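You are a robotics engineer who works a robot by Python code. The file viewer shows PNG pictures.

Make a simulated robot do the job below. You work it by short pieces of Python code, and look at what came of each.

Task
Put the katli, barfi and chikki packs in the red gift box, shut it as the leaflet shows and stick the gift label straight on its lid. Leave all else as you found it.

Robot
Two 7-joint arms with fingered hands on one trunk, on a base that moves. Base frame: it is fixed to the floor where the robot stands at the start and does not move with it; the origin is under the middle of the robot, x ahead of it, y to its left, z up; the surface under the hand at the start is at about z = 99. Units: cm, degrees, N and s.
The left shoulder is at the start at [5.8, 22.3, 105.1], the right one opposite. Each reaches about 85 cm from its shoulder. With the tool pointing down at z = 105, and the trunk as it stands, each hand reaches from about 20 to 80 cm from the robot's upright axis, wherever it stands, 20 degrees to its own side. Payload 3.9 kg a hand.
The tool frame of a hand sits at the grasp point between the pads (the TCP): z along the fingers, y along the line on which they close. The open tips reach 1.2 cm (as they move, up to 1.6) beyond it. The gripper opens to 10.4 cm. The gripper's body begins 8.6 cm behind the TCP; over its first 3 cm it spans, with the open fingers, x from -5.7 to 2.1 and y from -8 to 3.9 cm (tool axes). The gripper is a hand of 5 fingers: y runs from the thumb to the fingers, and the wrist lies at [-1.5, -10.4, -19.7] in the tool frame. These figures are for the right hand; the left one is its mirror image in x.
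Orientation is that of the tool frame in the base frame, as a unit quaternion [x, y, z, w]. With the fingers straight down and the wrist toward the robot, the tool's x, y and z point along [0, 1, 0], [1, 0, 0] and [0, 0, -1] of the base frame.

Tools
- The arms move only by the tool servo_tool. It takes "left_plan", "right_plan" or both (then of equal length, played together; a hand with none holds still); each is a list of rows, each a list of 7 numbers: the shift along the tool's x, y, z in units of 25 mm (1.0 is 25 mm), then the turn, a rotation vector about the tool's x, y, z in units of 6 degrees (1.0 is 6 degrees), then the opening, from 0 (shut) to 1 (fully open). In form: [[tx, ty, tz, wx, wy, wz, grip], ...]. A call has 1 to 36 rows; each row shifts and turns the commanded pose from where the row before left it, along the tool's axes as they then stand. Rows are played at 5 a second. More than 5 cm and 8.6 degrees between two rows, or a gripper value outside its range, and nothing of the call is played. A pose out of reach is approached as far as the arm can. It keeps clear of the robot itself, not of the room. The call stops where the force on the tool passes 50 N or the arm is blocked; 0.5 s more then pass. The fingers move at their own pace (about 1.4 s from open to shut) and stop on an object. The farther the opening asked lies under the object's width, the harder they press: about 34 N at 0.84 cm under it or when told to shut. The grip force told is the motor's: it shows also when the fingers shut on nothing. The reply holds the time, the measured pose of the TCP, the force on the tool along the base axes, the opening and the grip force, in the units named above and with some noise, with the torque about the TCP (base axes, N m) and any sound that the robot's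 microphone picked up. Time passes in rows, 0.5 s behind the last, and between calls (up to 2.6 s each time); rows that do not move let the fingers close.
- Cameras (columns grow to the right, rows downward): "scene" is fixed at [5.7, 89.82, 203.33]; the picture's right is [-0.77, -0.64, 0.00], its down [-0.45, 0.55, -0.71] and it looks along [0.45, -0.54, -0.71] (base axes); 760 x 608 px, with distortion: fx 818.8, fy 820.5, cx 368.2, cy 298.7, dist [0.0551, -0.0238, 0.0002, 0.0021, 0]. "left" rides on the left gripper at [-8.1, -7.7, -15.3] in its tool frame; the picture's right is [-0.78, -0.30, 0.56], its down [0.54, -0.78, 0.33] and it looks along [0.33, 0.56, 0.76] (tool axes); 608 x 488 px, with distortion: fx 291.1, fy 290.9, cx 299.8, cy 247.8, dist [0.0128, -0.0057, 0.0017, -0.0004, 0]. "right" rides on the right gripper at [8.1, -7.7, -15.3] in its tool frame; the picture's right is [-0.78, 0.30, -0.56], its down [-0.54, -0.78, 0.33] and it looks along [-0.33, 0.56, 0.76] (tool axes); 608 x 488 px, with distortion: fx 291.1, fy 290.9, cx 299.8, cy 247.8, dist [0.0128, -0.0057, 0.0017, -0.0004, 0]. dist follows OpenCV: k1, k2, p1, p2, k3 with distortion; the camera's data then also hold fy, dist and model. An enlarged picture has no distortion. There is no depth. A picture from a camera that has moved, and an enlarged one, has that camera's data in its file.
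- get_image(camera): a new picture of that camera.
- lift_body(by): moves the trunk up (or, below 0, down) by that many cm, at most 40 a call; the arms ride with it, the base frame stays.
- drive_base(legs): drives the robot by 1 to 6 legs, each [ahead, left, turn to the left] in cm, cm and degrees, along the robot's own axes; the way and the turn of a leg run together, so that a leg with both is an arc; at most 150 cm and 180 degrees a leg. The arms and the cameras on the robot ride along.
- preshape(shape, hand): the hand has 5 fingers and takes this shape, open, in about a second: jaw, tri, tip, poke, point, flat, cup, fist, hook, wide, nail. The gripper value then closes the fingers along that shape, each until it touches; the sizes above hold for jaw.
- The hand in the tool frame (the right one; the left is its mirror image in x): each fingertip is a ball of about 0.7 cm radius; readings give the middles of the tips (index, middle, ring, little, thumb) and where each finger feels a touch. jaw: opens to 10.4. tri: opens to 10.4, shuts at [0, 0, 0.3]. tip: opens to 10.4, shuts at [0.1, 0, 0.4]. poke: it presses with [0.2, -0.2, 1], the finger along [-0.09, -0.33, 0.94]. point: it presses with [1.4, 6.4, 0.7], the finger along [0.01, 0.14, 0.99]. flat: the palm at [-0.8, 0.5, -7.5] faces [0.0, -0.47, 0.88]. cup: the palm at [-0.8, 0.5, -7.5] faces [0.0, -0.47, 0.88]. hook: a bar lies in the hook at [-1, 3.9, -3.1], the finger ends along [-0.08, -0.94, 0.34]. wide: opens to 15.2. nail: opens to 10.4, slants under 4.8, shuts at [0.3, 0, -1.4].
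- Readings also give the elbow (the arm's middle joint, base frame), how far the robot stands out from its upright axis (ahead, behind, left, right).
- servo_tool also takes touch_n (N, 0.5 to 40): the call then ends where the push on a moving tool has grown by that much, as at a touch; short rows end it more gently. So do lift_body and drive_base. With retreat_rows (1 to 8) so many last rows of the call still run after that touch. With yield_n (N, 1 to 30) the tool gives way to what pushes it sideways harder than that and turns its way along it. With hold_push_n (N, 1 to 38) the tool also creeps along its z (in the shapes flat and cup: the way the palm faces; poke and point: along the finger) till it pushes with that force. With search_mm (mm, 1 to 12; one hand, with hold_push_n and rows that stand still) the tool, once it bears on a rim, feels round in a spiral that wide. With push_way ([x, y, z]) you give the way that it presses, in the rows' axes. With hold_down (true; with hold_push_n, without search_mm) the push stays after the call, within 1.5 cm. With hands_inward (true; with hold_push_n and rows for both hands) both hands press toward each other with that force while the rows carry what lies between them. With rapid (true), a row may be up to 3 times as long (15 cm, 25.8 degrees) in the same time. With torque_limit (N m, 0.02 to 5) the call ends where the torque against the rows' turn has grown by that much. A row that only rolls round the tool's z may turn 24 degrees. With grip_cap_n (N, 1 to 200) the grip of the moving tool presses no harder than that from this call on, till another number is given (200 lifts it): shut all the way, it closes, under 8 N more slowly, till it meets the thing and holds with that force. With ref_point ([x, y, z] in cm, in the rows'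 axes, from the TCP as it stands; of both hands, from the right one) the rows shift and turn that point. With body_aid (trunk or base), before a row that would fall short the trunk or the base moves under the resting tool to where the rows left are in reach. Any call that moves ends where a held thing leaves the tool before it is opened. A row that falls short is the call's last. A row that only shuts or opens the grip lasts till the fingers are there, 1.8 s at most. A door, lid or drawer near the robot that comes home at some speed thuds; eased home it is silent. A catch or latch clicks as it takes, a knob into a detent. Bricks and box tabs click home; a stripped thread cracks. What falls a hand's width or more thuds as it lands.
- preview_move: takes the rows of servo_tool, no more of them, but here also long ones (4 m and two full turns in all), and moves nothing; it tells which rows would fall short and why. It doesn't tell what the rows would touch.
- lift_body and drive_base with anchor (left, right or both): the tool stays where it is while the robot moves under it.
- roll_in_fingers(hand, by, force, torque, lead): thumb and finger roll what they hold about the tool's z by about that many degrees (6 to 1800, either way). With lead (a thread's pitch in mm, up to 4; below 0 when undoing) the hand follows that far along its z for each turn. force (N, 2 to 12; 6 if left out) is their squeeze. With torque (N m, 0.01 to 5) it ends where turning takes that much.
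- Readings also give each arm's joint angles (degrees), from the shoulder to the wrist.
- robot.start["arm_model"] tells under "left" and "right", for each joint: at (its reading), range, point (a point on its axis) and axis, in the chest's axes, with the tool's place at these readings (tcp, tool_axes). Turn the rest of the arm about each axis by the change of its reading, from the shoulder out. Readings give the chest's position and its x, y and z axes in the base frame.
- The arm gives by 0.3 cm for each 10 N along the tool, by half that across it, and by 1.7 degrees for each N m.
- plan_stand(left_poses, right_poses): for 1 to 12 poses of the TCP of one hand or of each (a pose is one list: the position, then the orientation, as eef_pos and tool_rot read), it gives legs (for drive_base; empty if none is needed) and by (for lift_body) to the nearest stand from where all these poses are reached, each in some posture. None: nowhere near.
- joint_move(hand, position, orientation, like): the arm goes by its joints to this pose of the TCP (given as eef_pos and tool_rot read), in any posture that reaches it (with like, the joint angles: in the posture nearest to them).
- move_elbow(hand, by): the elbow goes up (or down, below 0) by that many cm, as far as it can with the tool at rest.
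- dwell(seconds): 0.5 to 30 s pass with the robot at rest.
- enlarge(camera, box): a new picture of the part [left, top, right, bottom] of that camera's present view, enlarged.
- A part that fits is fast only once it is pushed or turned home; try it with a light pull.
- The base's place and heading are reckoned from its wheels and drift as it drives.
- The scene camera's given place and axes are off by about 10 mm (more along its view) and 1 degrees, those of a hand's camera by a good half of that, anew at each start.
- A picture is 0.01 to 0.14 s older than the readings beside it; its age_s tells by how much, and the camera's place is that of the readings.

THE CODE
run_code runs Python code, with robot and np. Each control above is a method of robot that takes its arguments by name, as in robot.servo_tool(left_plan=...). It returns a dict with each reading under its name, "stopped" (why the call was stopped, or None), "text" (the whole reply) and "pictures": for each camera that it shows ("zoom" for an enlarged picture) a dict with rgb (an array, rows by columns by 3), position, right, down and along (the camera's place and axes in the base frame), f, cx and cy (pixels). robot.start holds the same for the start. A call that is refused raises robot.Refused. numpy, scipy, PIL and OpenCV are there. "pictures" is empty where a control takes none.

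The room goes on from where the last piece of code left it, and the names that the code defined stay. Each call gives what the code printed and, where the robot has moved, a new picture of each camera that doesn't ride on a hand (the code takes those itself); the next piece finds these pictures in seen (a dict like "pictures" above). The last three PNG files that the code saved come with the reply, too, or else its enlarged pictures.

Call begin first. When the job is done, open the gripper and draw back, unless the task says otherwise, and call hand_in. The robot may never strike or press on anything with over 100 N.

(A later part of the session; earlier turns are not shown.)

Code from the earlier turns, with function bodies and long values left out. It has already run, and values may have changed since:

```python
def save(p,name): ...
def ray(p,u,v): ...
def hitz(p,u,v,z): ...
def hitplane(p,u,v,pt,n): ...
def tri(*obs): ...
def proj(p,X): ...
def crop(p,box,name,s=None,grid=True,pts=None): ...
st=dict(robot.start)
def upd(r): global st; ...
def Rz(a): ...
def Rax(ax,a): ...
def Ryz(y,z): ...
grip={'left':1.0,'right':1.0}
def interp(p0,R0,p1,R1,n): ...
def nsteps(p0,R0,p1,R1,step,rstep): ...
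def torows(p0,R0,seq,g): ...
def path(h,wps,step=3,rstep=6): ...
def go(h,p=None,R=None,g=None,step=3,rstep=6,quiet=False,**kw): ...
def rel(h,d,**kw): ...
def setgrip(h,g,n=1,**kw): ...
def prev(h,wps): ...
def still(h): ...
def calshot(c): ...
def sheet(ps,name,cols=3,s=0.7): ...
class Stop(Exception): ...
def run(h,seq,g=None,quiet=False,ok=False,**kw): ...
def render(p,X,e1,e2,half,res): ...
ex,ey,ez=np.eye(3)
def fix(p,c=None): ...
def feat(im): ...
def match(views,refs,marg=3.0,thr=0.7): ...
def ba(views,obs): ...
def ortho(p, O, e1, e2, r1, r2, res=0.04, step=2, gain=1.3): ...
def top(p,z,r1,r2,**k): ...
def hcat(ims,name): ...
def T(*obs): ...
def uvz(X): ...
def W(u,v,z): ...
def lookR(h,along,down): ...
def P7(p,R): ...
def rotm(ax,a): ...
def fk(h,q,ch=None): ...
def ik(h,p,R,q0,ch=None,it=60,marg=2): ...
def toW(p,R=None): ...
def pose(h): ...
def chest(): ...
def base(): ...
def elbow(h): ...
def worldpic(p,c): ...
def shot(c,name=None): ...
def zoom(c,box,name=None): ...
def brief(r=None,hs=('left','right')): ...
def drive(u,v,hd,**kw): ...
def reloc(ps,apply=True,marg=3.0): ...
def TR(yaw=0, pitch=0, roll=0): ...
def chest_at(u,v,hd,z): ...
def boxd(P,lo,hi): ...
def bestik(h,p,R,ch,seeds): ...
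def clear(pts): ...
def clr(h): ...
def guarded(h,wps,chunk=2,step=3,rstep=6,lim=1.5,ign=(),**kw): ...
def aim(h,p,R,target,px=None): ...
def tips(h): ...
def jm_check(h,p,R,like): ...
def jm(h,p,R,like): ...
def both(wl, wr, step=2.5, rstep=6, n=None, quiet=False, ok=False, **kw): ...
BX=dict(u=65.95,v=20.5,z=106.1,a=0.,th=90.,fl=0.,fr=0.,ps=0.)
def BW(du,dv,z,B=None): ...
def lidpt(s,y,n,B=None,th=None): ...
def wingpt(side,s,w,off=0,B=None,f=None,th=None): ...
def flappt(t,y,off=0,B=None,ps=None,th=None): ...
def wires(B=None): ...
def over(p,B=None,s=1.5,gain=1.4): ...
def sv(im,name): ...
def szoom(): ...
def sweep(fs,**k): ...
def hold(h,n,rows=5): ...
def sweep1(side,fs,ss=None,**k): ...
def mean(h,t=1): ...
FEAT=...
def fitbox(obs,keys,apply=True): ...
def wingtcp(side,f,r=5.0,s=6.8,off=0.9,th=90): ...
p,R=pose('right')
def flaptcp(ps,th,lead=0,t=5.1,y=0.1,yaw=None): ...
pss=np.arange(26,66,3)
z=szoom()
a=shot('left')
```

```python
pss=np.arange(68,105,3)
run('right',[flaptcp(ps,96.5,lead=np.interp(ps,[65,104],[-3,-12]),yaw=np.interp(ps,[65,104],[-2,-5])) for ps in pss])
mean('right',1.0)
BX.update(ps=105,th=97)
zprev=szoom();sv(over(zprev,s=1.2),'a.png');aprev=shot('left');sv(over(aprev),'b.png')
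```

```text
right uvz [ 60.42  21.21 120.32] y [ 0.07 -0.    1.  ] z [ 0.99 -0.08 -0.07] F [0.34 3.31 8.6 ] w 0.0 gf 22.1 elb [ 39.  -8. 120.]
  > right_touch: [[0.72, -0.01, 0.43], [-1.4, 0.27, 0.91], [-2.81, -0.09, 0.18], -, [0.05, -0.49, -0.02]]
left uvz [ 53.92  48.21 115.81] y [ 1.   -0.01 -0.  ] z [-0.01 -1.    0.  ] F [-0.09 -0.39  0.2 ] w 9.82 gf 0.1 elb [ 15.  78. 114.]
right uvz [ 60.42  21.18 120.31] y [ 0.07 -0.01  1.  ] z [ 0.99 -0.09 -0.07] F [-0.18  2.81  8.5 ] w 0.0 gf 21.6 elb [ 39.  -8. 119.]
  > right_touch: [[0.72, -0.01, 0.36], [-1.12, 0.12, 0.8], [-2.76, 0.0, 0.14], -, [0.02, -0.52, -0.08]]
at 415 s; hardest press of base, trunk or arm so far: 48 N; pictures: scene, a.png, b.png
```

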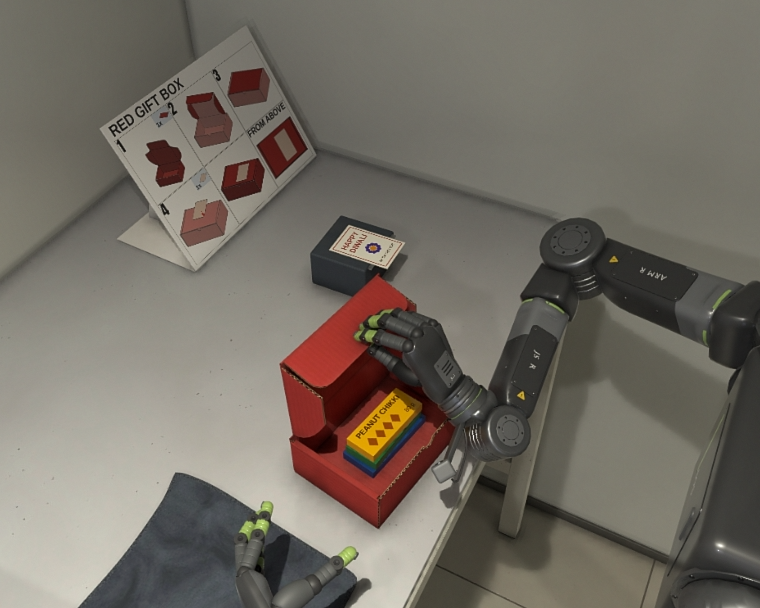

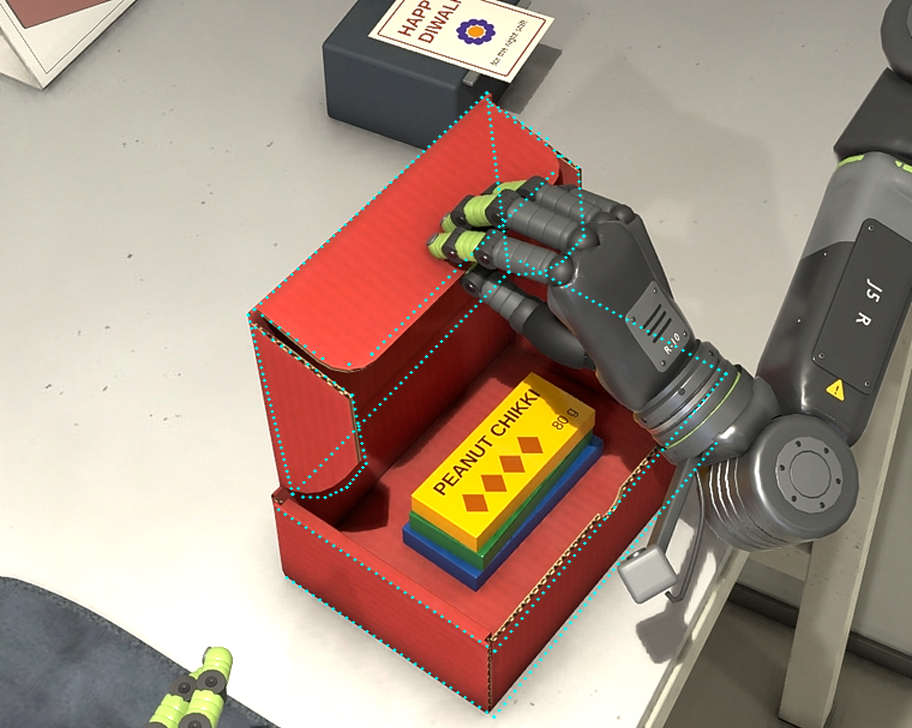

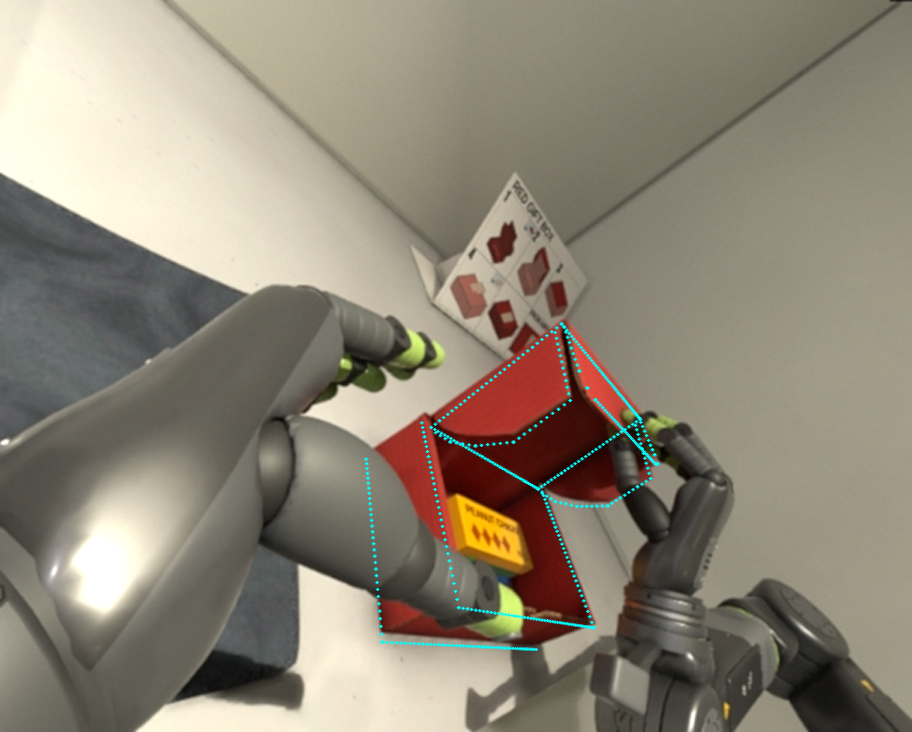

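```python
pss=np.arange(101,73,-3)
run('right',[flaptcp(ps,96,lead=np.interp(ps,[65,104],[-3,-12]),yaw=-5) for ps in pss])
setgrip('right',0.4)
p,R=pose('right');go('right',p-R.apply([0,0,6]),R,step=1.5)
BX.update(ps=73,th=96)
z=szoom();sv(over(z,s=1.2),'a.png');a=shot('left');sv(over(a),'b.png');b=shot('right');sv(over(b),'c.png')
```

```text
right uvz [ 60.84  21.35 122.81] y [ 0.46 -0.04  0.89] z [ 0.88 -0.07 -0.46] F [-0.85 -1.04  2.1 ] w 0.0 gf 21.7 elb [ 39.  -9. 121.]
  > right_touch: [[0.45, -0.09, 0.44], [-1.03, -0.01, 0.53], [-2.67, -0.18, 0.01], -, [-0.13, -0.39, 0.22]]
right uvz [ 60.92  21.36 122.64] y [ 0.46 -0.04  0.89] z [ 0.88 -0.08 -0.46] F [-0.95  0.32 -0.1 ] w 3.96 gf 0.1 elb [ 39.  -9. 121.]
right uvz [ 55.54  21.75 125.56] y [ 0.46 -0.04  0.89] z [ 0.88 -0.08 -0.46] F [ 0.25 -0.26 -0.2 ] w 3.94 gf 0.0 elb [ 40.  -7. 122.]
at 420 s; hardest press of base, trunk or arm so far: 48 N; pictures: scene, a.png, b.png, c.png
```

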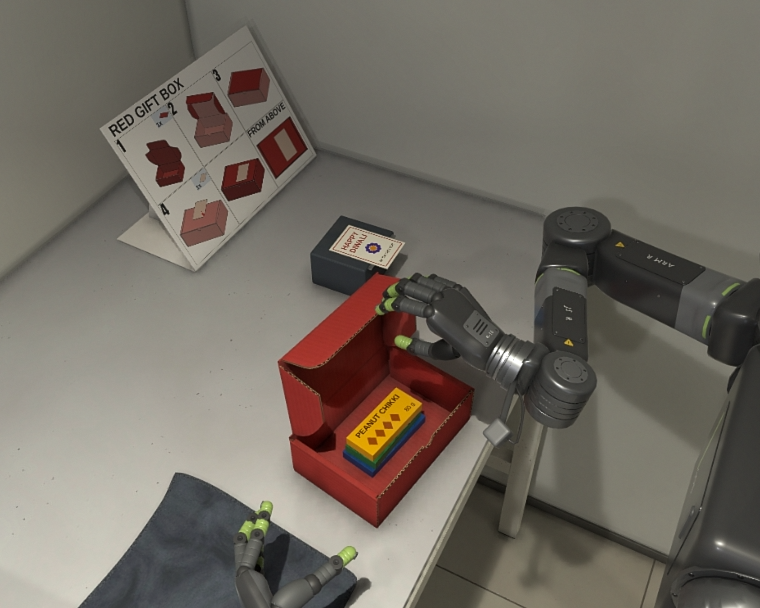

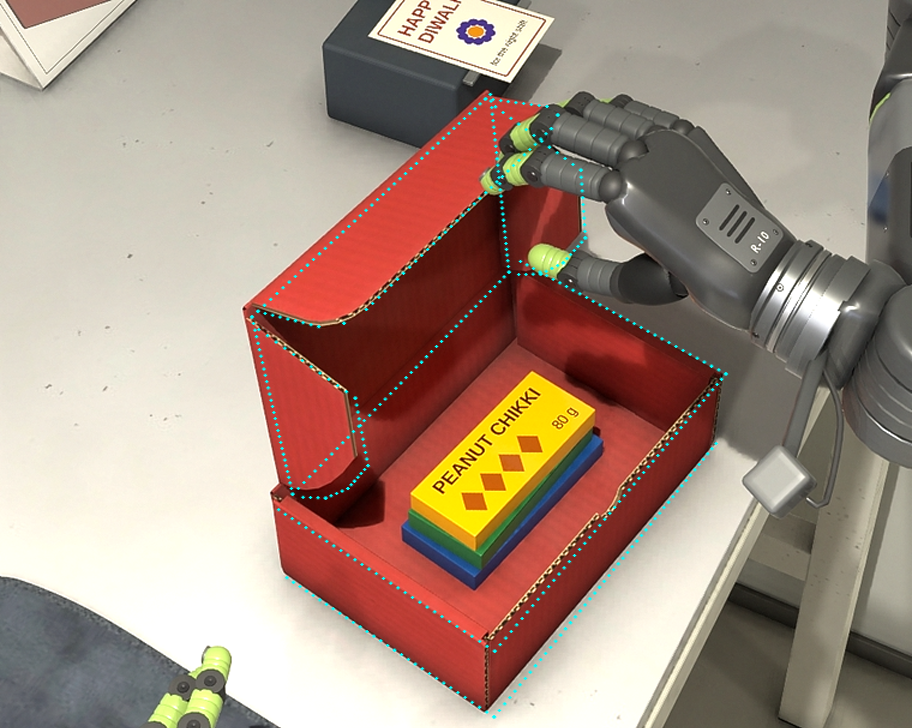

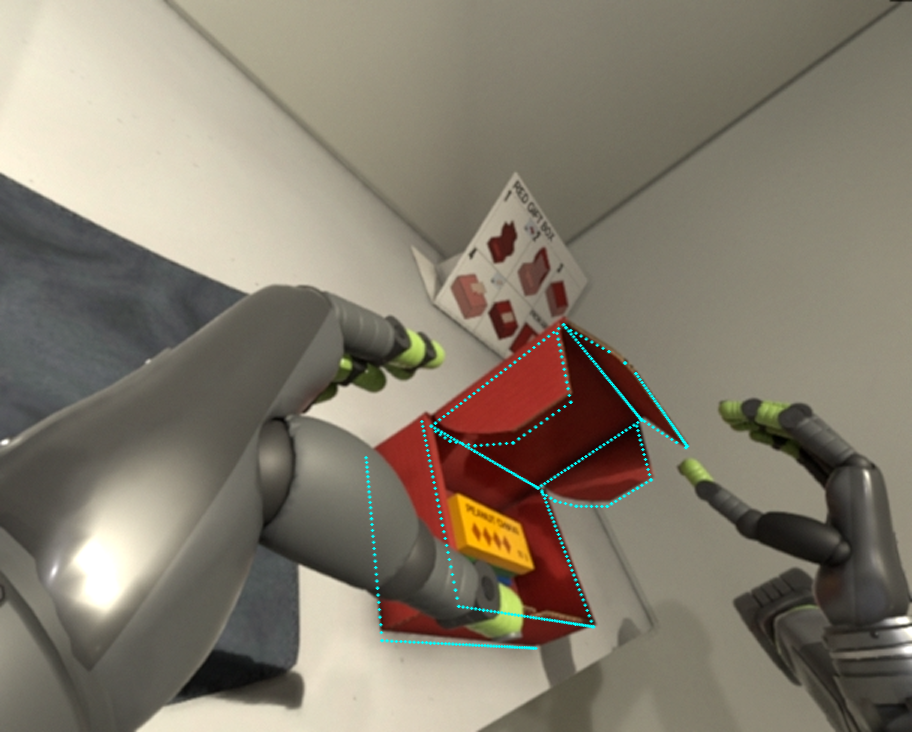

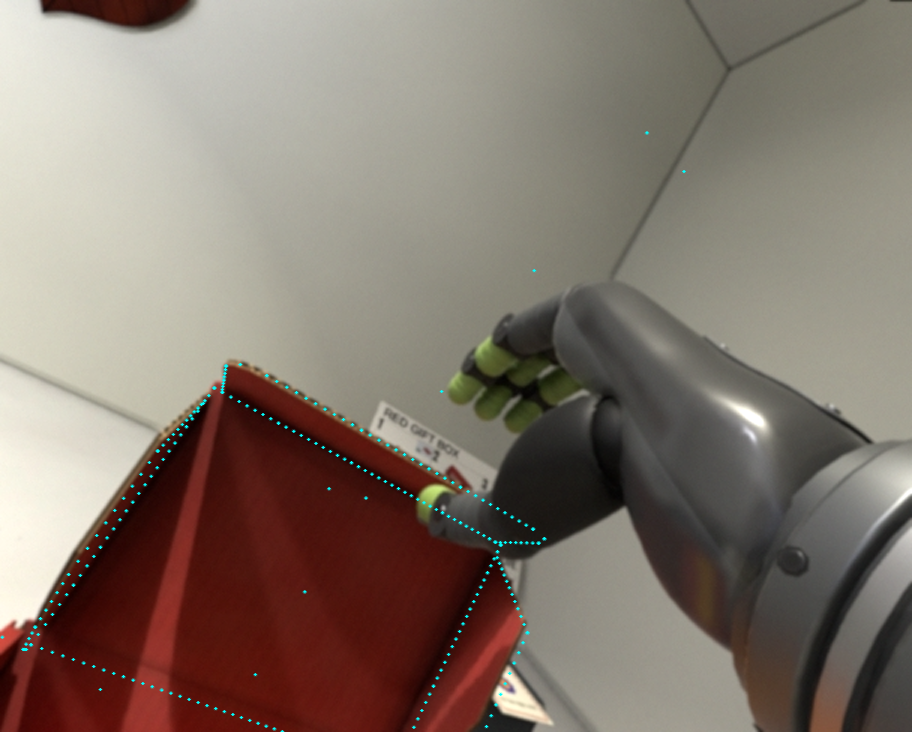

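```python
fitbox([(z,1.2,'lidL',246,309),(z,1.2,'wL',346,391),(z,1.2,'blb',282,571),(z,1.2,'flb',486,709),(z,1.2,'frt',721,376),(z,1.2,'flt',487,637),(a,1.5,'lidL',563,319),(a,1.5,'wR',649,478)],['u','v','a','th','fl','fr'])
def fingpose(th,s,pitch,g,off=0.95,y=0.3):
    R=Rz(BX['a'])*TR(0,pitch);hw=5.2*g+0.68
    return lidpt(s,y,-off,th=th)-R.apply([0,hw,0.4]),R
Ra=Rz(BX['a'])
p0,R0_=fingpose(97,13.5,0,1.0,off=2.4)
run('right',path('right',[(W(55,21.7,131),Ra*TR(0,35)),(p0+ez*10,R0_),(p0,R0_)],step=2),g=1.0)
print(tips('right'))
sv(over(shot('left')),'b.png')
ths=np.arange(97,59,-3)
run('right',[fingpose(t,np.interp(t,[60,97],[11,13.5]),0,1.0,off=np.interp(t,[70,97],[1.0,1.5])) for t in ths])
mean('right',1);BX['th']=61
z=szoom();sv(over(z,s=1.2),'a.png');a=shot('left');sv(over(a),'c.png')
```

```text
{'u': 64.46, 'v': 20.32, 'a': -9.85, 'th': 96.1, 'fl': 93.14, 'fr': 89.66} res [-0.1 -1.1  0.3  0.3 -0.6 -1.7 -1.   1.1  0.8 -3.8  0.2  4.1 -0.8  1.4  0.4 -0.4]
right uvz [ 62.6   20.9  119.43] y [ 0.99 -0.17 -0.01] z [-0.01  0.   -1.  ] F [-0.14  0.75  0.1 ] w 9.76 gf 0.1 elb [ 39.  -6. 137.]
  > right_touch: [-, -, -, -, [0.39, -3.13, -4.31]]
[[ 68.43  20.5  119.14]
 [ 68.22  18.82 119.03]
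 [ 67.88  17.17 119.28]
 [ 67.47  15.68 121.28]
 [ 56.67  21.89 119.33]]
right uvz [ 54.54  22.2  116.83] y [ 0.98 -0.17  0.  ] z [ 0.  0. -1.] F [ 2.09 -0.27  2.1 ] w 10.21 gf 0.1 elb [ 39.  -8. 137.]
  > right_touch: [[0.6, 5.39, 0.31], [-1.07, 5.48, 0.55], [-2.83, 5.35, 0.34], -, -]
left uvz [ 53.9   48.08 115.78] y [ 1.   -0.01 -0.01] z [-0.01 -1.    0.  ] F [-0.95  0.32 -0.1 ] w 9.82 gf 0.2 elb [ 15.  78. 114.]
right uvz [ 54.33  22.33 116.78] y [ 0.98 -0.17  0.  ] z [ 0.  0. -1.] F [ 1.44 -0.43  2.2 ] w 10.4 gf 0.0 elb [ 39.  -7. 136.]
  > right_touch: [[0.69, 4.61, -0.96], [-1.14, 5.33, 0.65], -, -, -]
at 430 s; hardest press of base, trunk or arm so far: 48 N; pictures: scene, b.png, a.png, c.png
```

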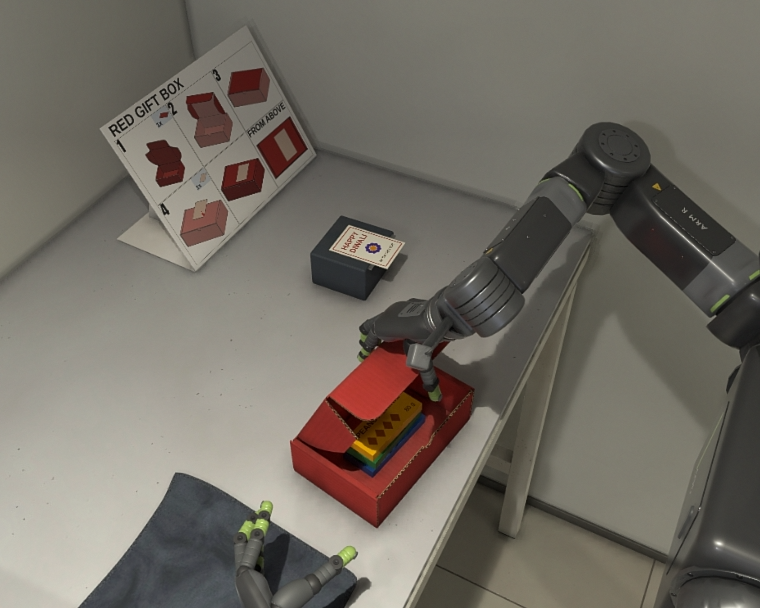

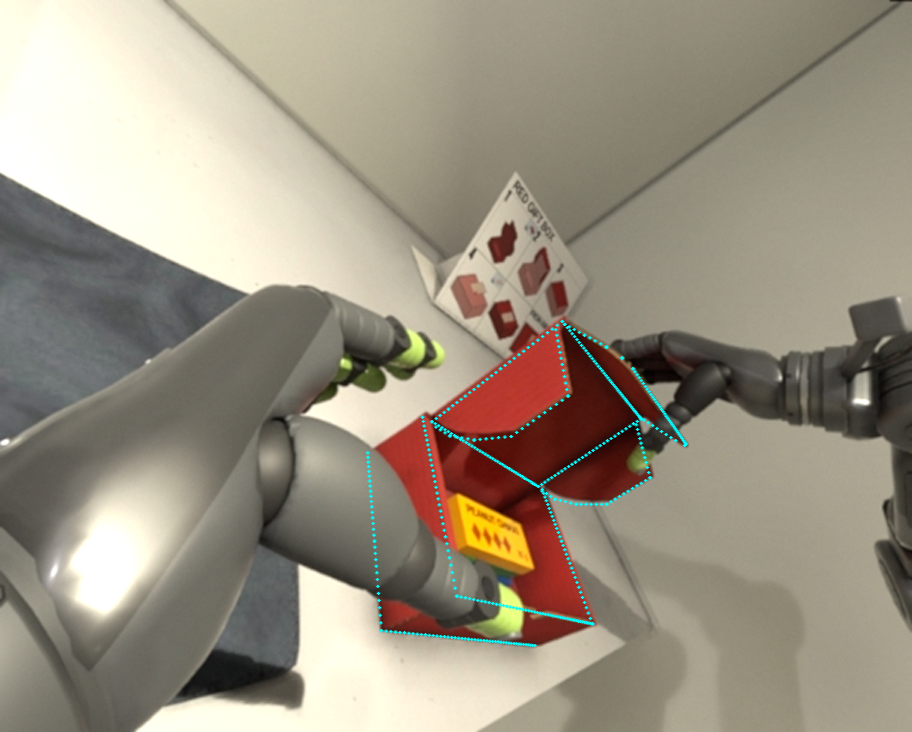

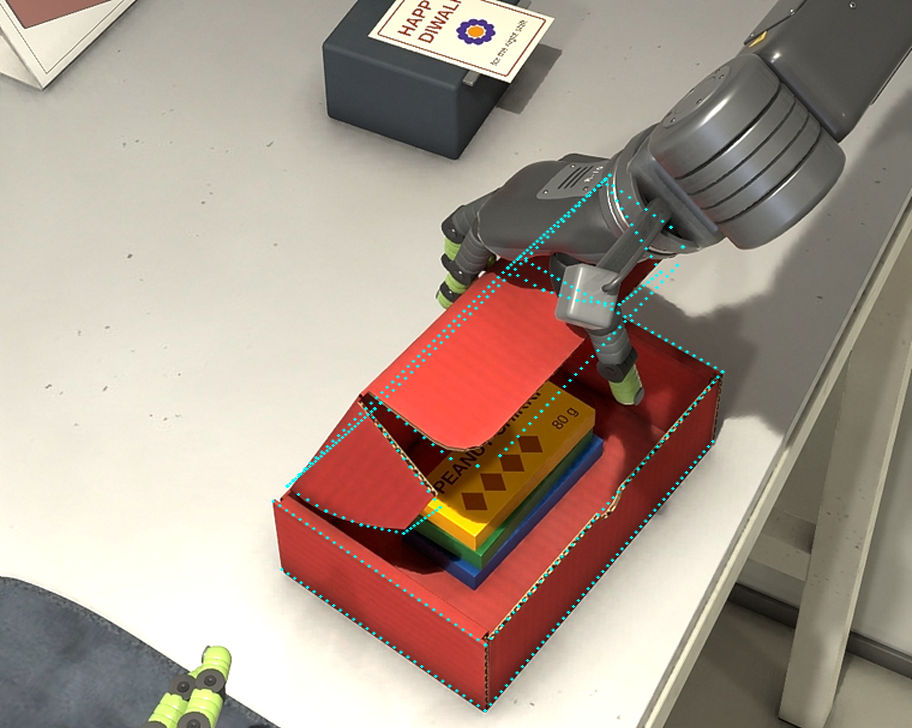

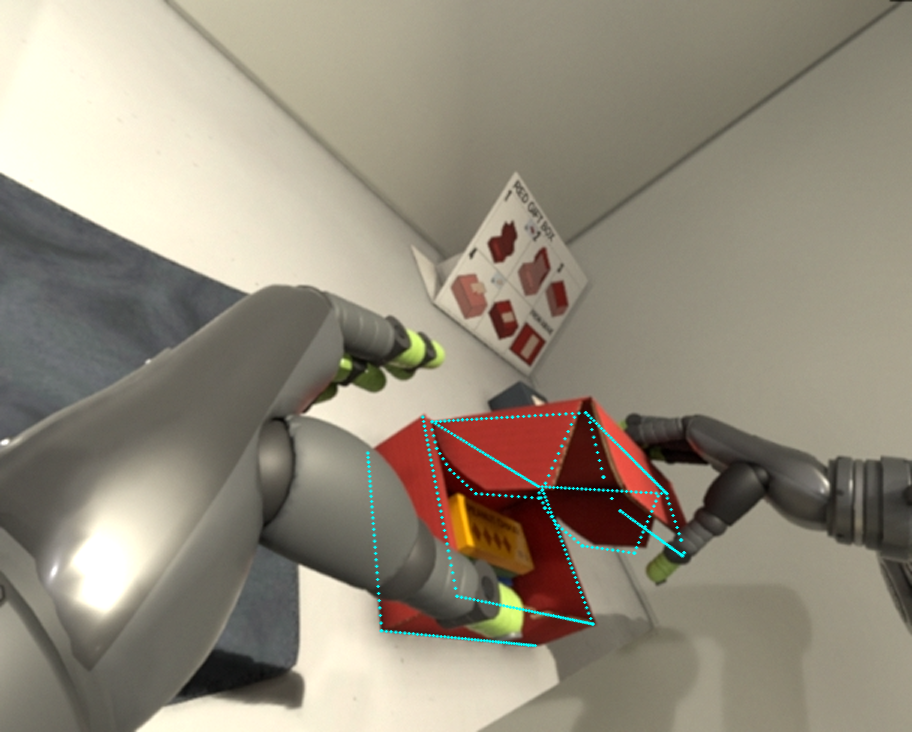

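```python
ths=np.arange(58,33,-3)
run('right',[fingpose(t,np.interp(t,[34,60],[9.3,11]),np.interp(t,[34,60],[-5,0]),1.0,off=0.8) for t in ths])
mean('right',1);BX['th']=35
z=szoom();sv(over(z,s=1.2),'a.png');a=zoom('left',[230,200,510,480]);sv(over(a),'b.png');b=shot('right');sv(over(b),'c.png')
```

```text
right uvz [ 51.68  22.79 113.09] y [ 0.98 -0.17 -0.08] z [-0.08  0.01 -1.  ] F [2.16 0.02 2.5 ] w 10.12 gf 0.1 elb [ 40.  -7. 134.]
  > right_touch: [[0.6, 5.17, 0.79], -, -, -, -]
left uvz [ 53.92  48.09 115.78] y [ 1.   -0.01 -0.01] z [-0.01 -1.    0.  ] F [ 0.67  0.67 -0.1 ] w 9.82 gf 0.2 elb [ 15.  78. 114.]
right uvz [ 51.82  22.86 113.05] y [ 0.98 -0.17 -0.09] z [-0.09  0.01 -1.  ] F [ 2.36 -0.44  1.5 ] w 10.12 gf 0.1 elb [ 39.  -8. 135.]
  > right_touch: [[0.61, 4.66, 0.96], -, -, -, -]
at 433 s; hardest press of base, trunk or arm so far: 48 N; pictures: scene, a.png, b.png, c.png
```

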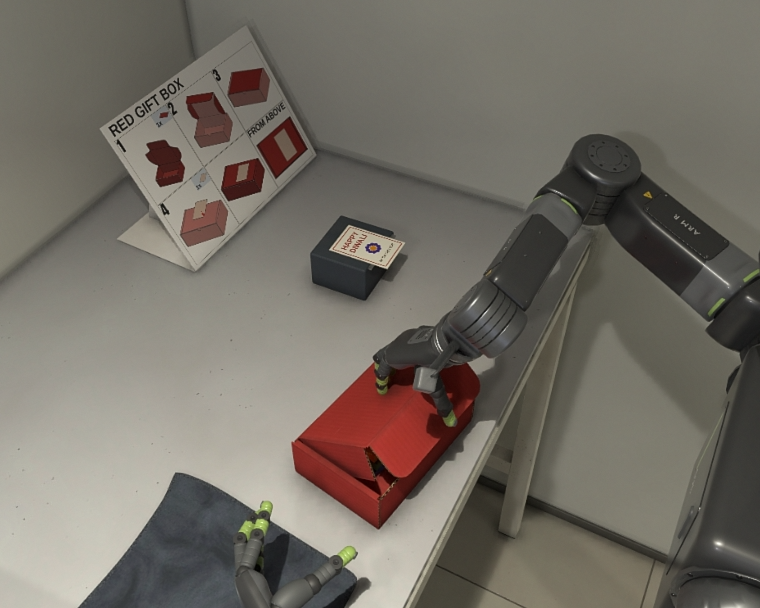

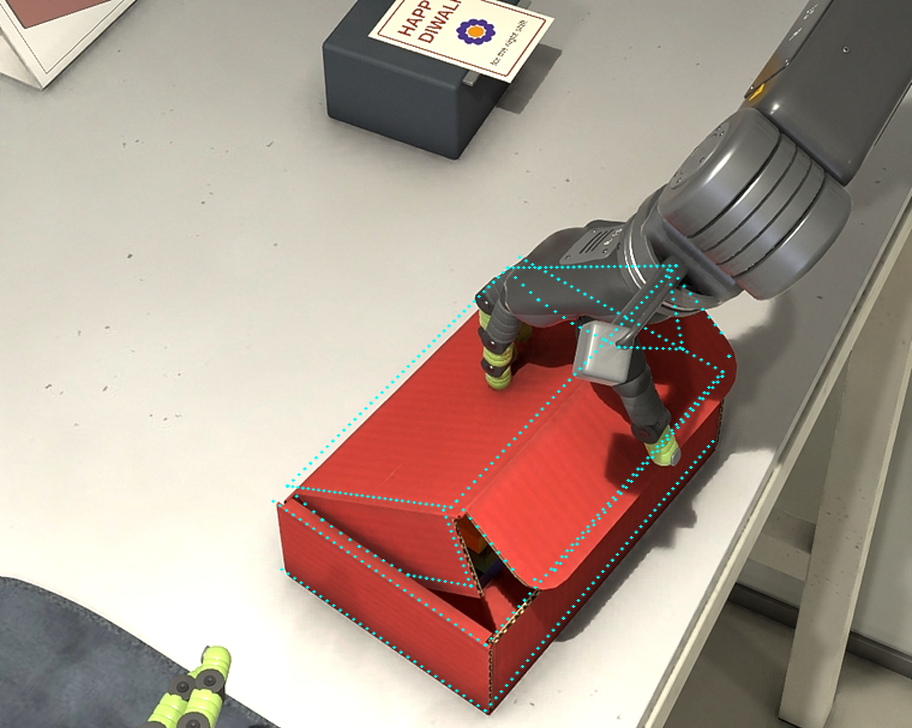

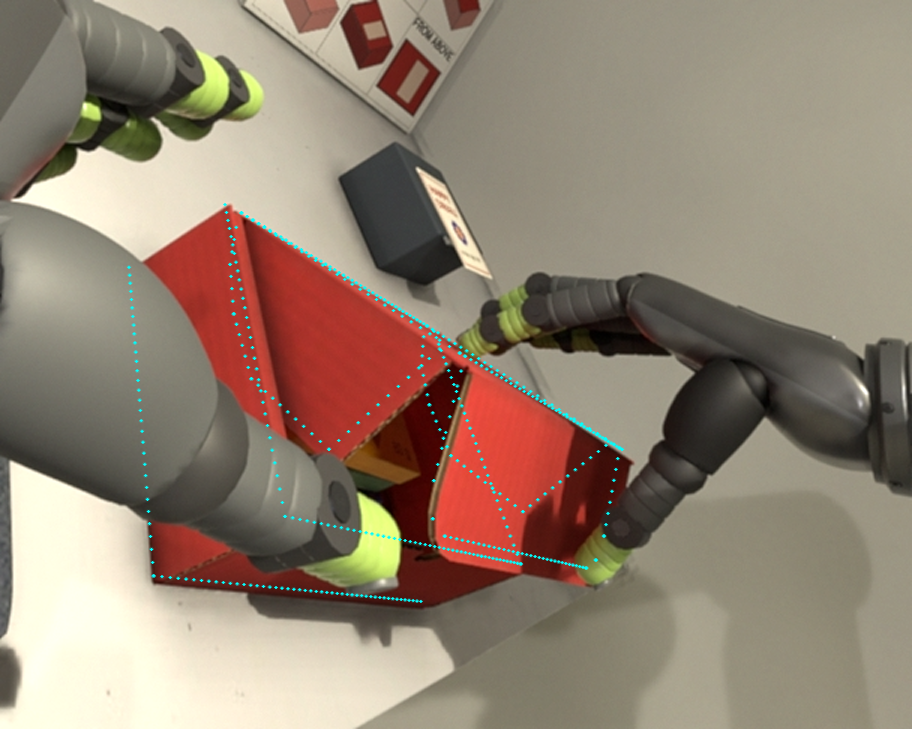

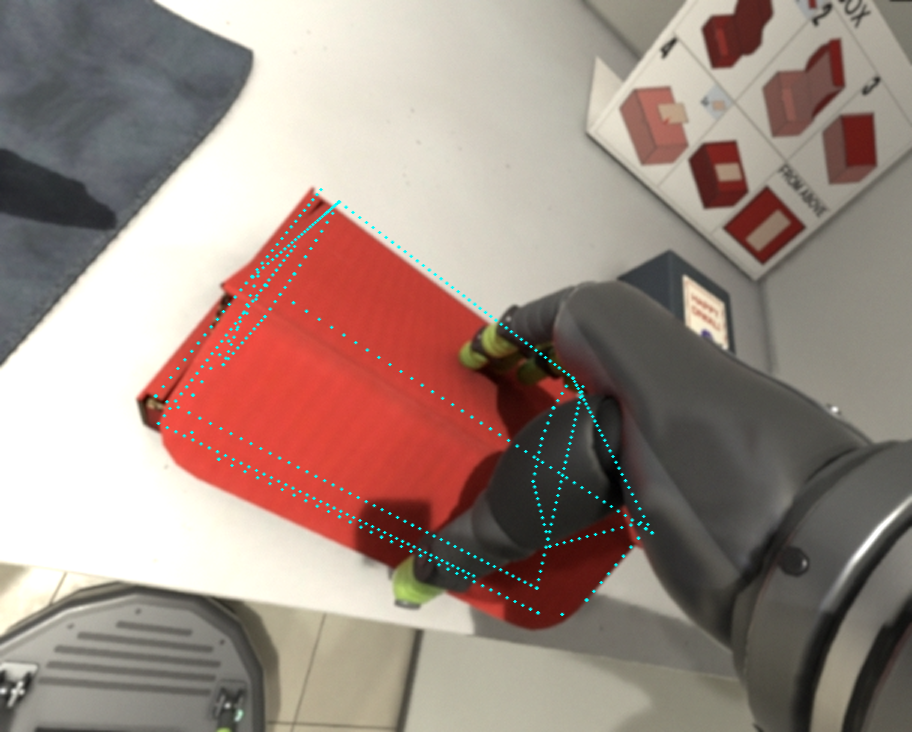

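```python
BX['hu']=0.
def lidpt(s,y,n,B=None,th=None):
    B=B or BX;t=np.radians(B['th'] if th is None else th)
    return BW(B['hu']-s*np.cos(t)-n*np.sin(t),y,B['z']+s*np.sin(t)-n*np.cos(t),B)
FEAT['blt']=lambda B:BW(0,12.1,106,B)
still('right');b=shot('right')
obs=[(z,1.2,'lidL',456,517),(z,1.2,'wL',481,596),(z,1.2,'flb',489,713),(z,1.2,'blb',284,572),(z,1.2,'flt',491,643),(z,1.2,'fL',535,587),(z,1.2,'blt',278,504),
 (a,1.5,'lidL',449,362),(a,1.5,'lidR',631,462),(a,1.5,'flb',153,581),(a,1.5,'blt',228,206),(b,1.5,'lidL',223,287),(b,1.5,'blt',313,189),(b,1.5,'fL',172,455)]
fitbox(obs,['u','v','a','th','fl','ps','hu','z'])
sv(over(z,s=1.2),'a.png');sv(over(a),'b.png');sv(over(b),'c.png')
print(tips('right'));print(uvz(lidpt(9.3,0.3,0)),uvz(flappt(0,0)),uvz(flappt(6.6,0)))
```

```text
{'u': 64.08, 'v': 20.51, 'a': -10.39, 'th': 36.68, 'fl': 94.61, 'ps': 72.24, 'hu': -0.55, 'z': 105.51} res [ 0.5  0.8  0.   0.  -2.5  2.8 -0.4  0.6 -2.   4.3  6.4  2.7 -2.4  0.6  5.3  3.7 -4.9  1.1 -2.4  1.1 -2.8  1.1  8.5  0.1  2.7  1.1 -0.5 -6.1]
[[ 56.87  22.42 112.1 ]
 [ 57.33  20.73 112.13]
 [ 57.11  19.06 112.38]
 [ 56.77  17.64 114.45]
 [ 45.92  23.9  113.41]]
[ 56.26  22.25 111.07] [ 51.67  22.79 114.5 ] [ 46.39  23.75 110.66]
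at 434 s; hardest press of base, trunk or arm so far: 48 N; pictures: scene, a.png, b.png, c.png
```

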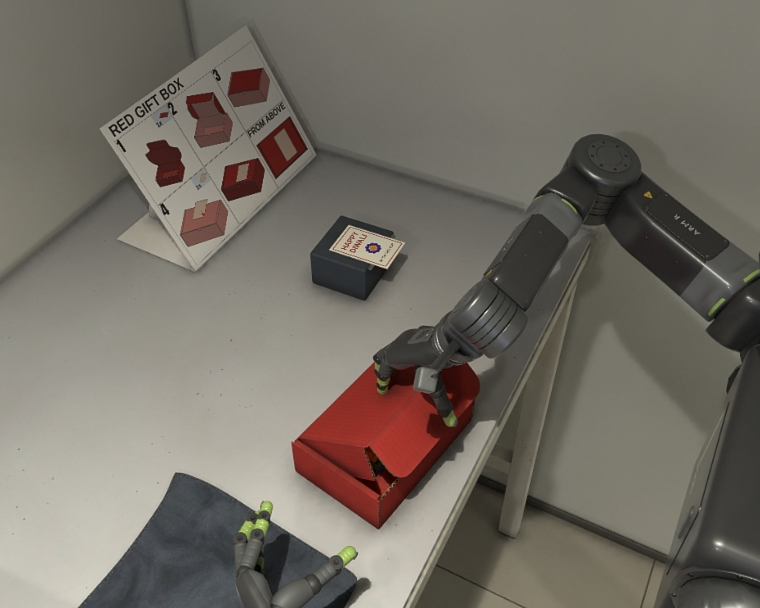

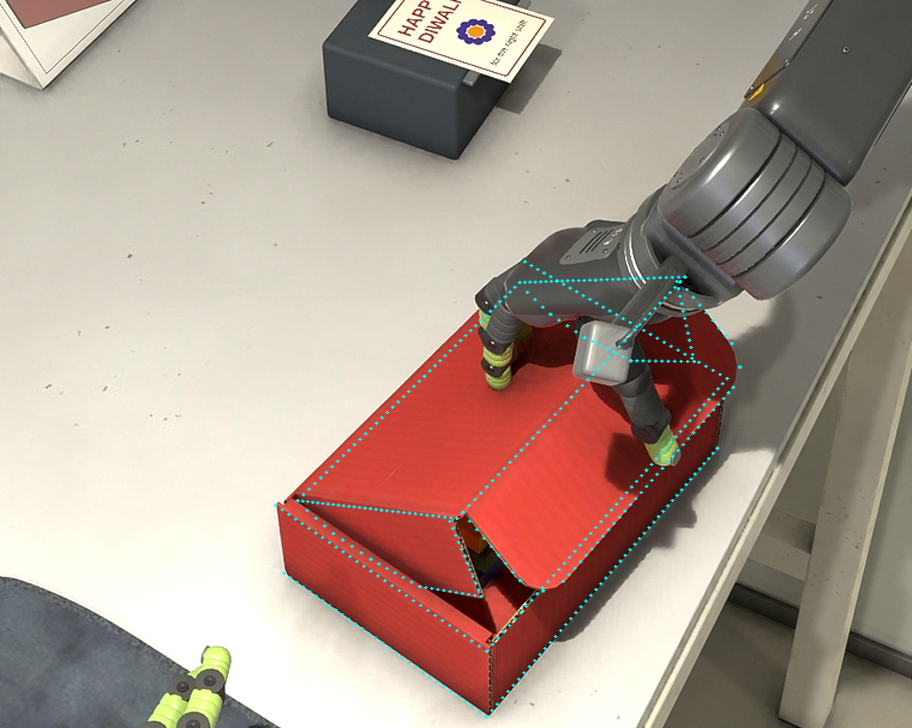

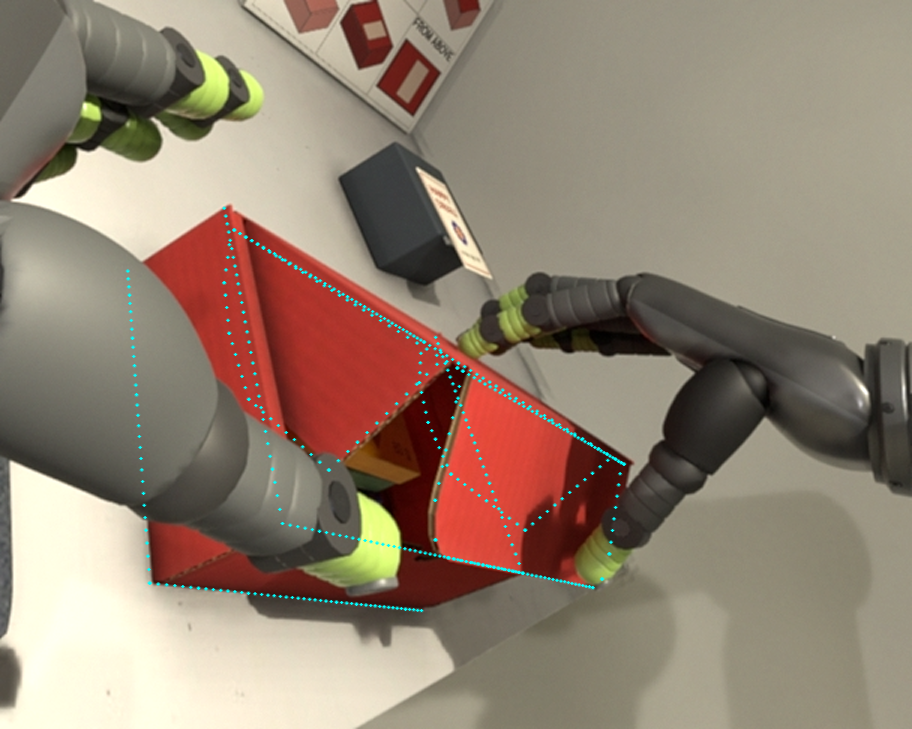

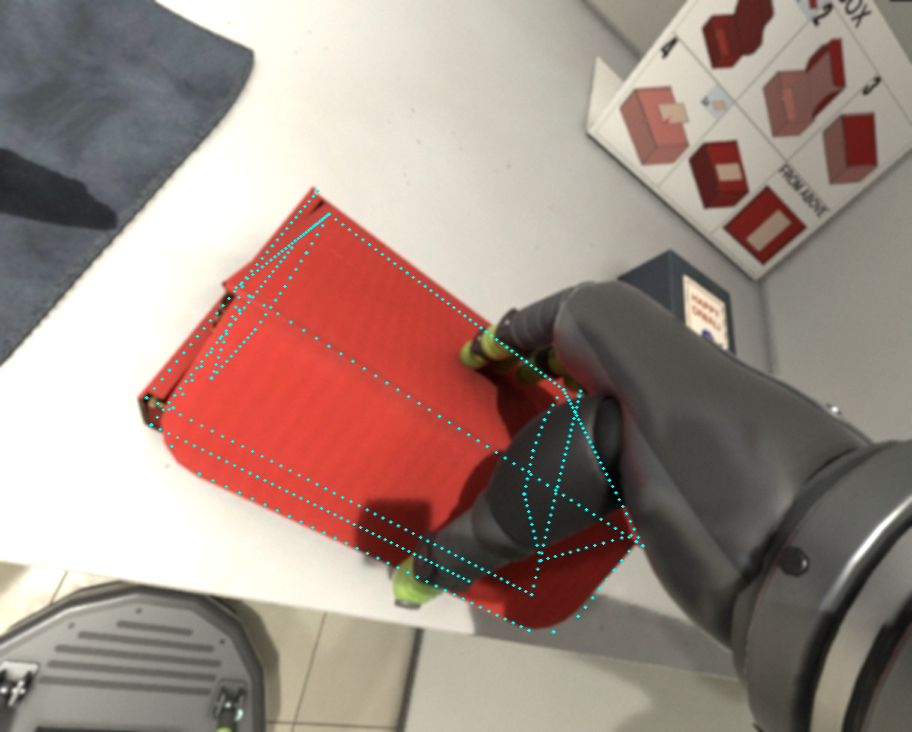

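```python
BX.update(hu=-0.22,z=105.98,th=34.5,ps=70.)
def lidco(X):
    d=X-lidpt(0,0,0);return np.array([d@(lidpt(1,0,0)-lidpt(0,0,0)),d@(lidpt(0,1,0)-lidpt(0,0,0)),d@(lidpt(0,0,1)-lidpt(0,0,0))])
def tipsW(h):
    p,R=pose(h);return np.array([p+R.apply(t) for t in st[h+'_fingertips']])
print([lidco(X) for X in tipsW('right')])
def vpose(th,ps,s=9.2,t=4.3,offF=1.1,offT=1.0,y=0.2):
    F=lidpt(s,y,-offF,th=th);Th=flappt(t,y,offT,ps=ps,th=th);d=F-Th;D=np.linalg.norm(d)
    pitch=np.degrees(np.arcsin(d[2]/D));R=Rz(BX['a'])*TR(0,pitch)
    return (F+Th)/2-R.apply([0,0,0.35]),R,(D/2-0.68)/5.2,pitch
def runv(h,L,rep=2,**kw):
    seq=[];gs=[];p0,R0=pose(h);g0=grip[h]
    for p,R,g,*_ in L:
        seq+=interp(p0,R0,p,R,rep);gs+=[g]*rep;p0,R0=p,R
    rows=torows(*pose(h),seq,gs);grip[h]=gs[-1]
    r=upd(robot.servo_tool(**{h+'_plan':rows},**kw));brief(r,(h,))
    if r['stopped']: raise Stop(r['stopped'])
L=[vpose(34.5,ps) for ps in(58,70,79,88,96)]
for l in L: print(uvz(l[0]),round(l[2],3),round(l[3],1))
runv('right',[(pose('right')[0]*0.5+L[0][0]*0.5,Rz(BX['a'])*TR(0,-5),(1+L[0][2])/2)]+L,rep=2,grip_cap_n=30)
mean('right',0.6);BX['ps']=96
print([lidco(X) for X in tipsW('right')])
z=szoom();sv(over(z,s=1.2),'a.png');a=zoom('left',[230,200,510,480]);sv(over(a),'b.png');b=shot('right');sv(over(b),'c.png')
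```

```text
[array([ 9.42,  0.58, -0.95]), array([ 8.81, -1.  , -1.41]), array([ 8.88, -2.69, -1.66]), array([10.12, -4.14, -3.32]), array([19.25,  0.05,  4.21])]
[ 52.3   22.87 113.25] 0.823 -9.3
[ 52.4   22.86 112.81] 0.788 -4.3
[ 52.53  22.83 112.5 ] 0.755 -0.7
[ 52.71  22.8  112.22] 0.717 3.0
[ 52.9   22.76 112.  ] 0.679 6.1
right uvz [ 52.72  22.8  111.92] y [ 0.98 -0.18  0.1 ] z [ 0.1  -0.02 -1.  ] F [-0.59  0.13  1.9 ] w 6.66 gf 4.0 elb [ 40.  -7. 134.]
  > right_touch: [[0.63, 3.67, 0.93], [-1.17, 3.82, 1.01], -, -, [-0.01, -3.42, 0.57]]
left uvz [ 53.85  48.08 115.8 ] y [ 1.   -0.01 -0.  ] z [-0.01 -1.    0.  ] F [ 0.63  0.06 -0.9 ] w 9.82 gf 0.1 elb [ 15.  78. 114.]
right uvz [ 52.76  22.79 111.92] y [ 0.98 -0.18  0.1 ] z [ 0.1  -0.02 -1.  ] F [-1.31  0.09  1.3 ] w 6.65 gf 1.2 elb [ 40.  -7. 134.]
  > right_touch: [[0.58, 3.77, 0.85], [-1.19, 3.68, 0.99], -, -, [0.02, -3.5, 0.59]]
[array([ 9.29,  0.8 , -0.75]), array([ 9.31, -0.84, -0.87]), array([ 9.99, -2.46, -0.83]), array([10.56, -4.05, -1.91]), array([15.69,  0.16,  4.35])]
at 438 s; hardest press of base, trunk or arm so far: 48 N; pictures: scene, a.png, b.png, c.png
```

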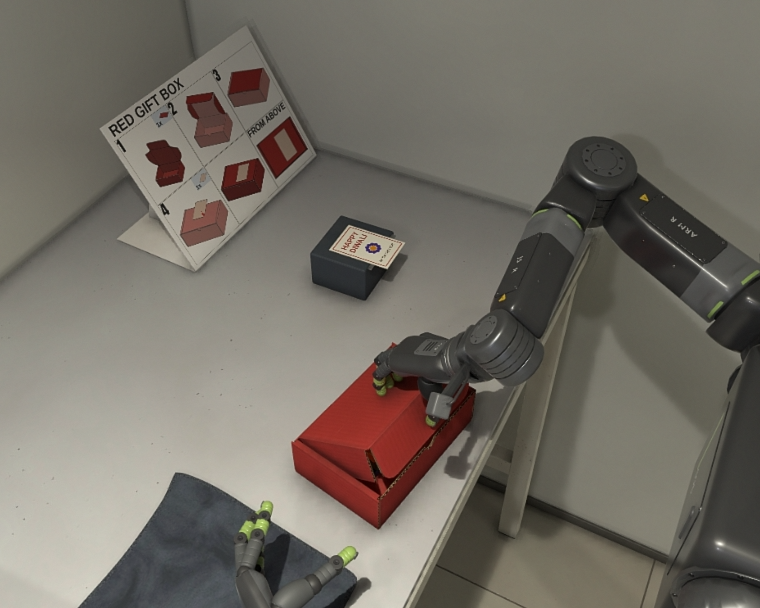

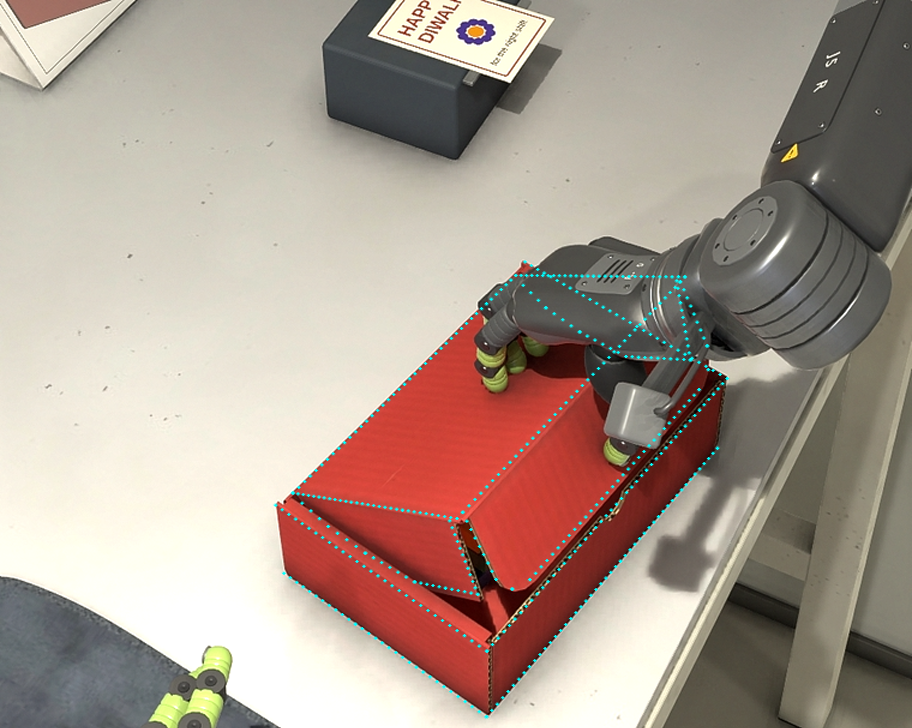

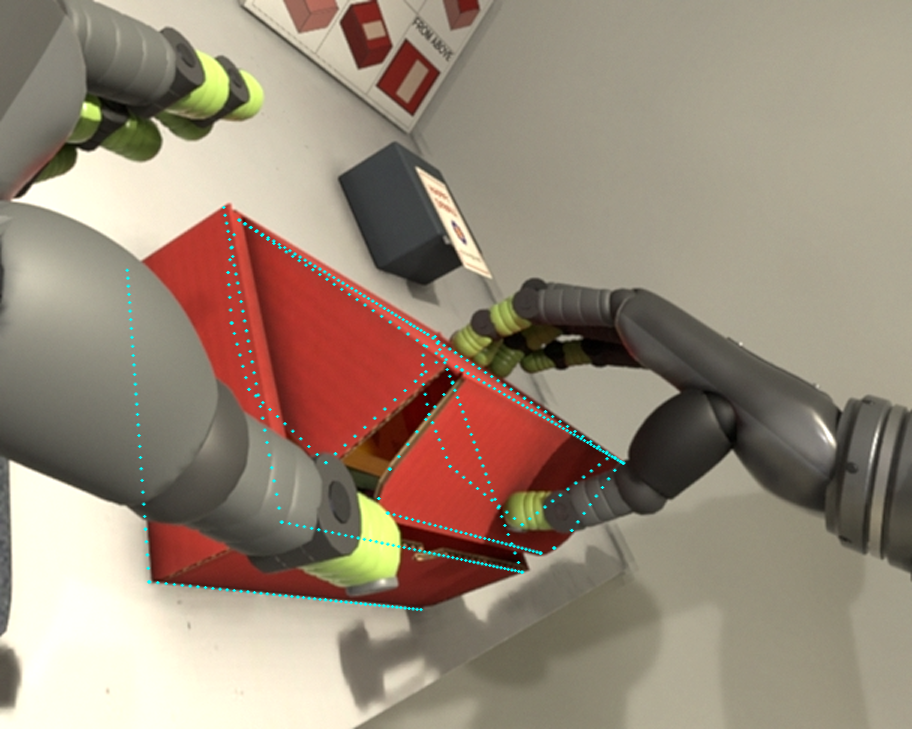

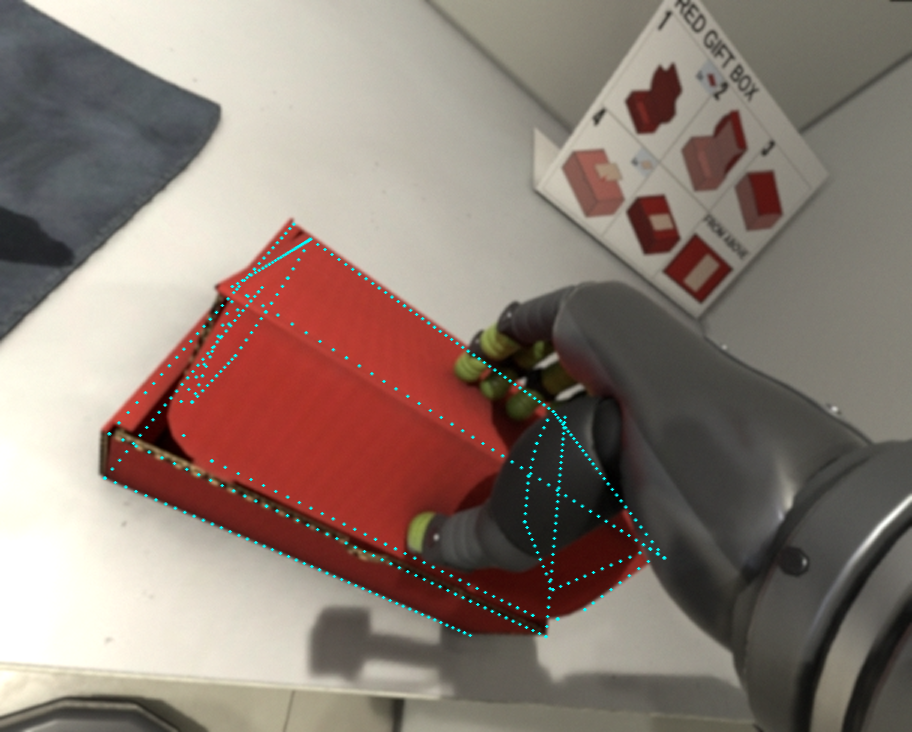

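```python
L=[vpose(34,103,offF=1.0),vpose(33.5,111,offF=1.0)]
runv('right',L,rep=3)
g=grip['right']
run('right',[vpose(t,111,offF=1.0)[:2] for t in(32.5,31.5,30.5,29.5)])
mean('right',0.6);BX.update(ps=110,th=29)
print([lidco(X) for X in tipsW('right')])
z=szoom();sv(over(z,s=1.2),'a.png');a=zoom('left',[300,260,480,440]);sv(over(a),'b.png');b=shot('right');sv(over(b),'c.png')
```

```text
right uvz [ 53.25  22.72 111.4 ] y [ 0.96 -0.17  0.21] z [ 0.21 -0.04 -0.98] F [-0.68  0.16  1.6 ] w 5.87 gf 1.6 elb [ 40.  -6. 135.]
  > right_touch: [[0.66, 3.34, 0.84], [-1.38, 3.4, 1.03], [-2.7, 2.96, 0.52], -, [0.02, -3.2, 0.56]]
right uvz [ 52.74  22.8  110.61] y [ 0.95 -0.17  0.28] z [ 0.27 -0.05 -0.96] F [-1.93  0.54  3.5 ] w 6.09 gf 0.7 elb [ 40.  -5. 134.]
  > right_touch: [[0.63, 3.33, 0.93], [-1.48, 3.42, 1.12], -, -, [-0.02, -3.37, 0.63]]
left uvz [ 53.89  48.04 115.86] y [ 1.   -0.01 -0.  ] z [-0.01 -1.    0.  ] F [ 0.03 -0.31  0.3 ] w 9.82 gf 0.0 elb [ 15.  78. 114.]
right uvz [ 52.73  22.79 110.59] y [ 0.94 -0.17  0.28] z [ 0.28 -0.05 -0.96] F [-2.2   0.71  2.1 ] w 6.09 gf 0.2 elb [ 40.  -5. 134.]
  > right_touch: [[0.59, 3.34, 0.99], [-1.27, 3.46, 1.03], -, -, [-0.02, -3.37, 0.69]]
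[array([ 9.29,  0.88, -0.87]), array([ 9.24, -0.91, -0.88]), array([ 9.85, -2.45, -0.84]), array([10.71, -4.  , -1.73]), array([14.71,  0.24,  4.45])]
at 441 s; hardest press of base, trunk or arm so far: 48 N; pictures: scene, a.png, b.png, c.png
```

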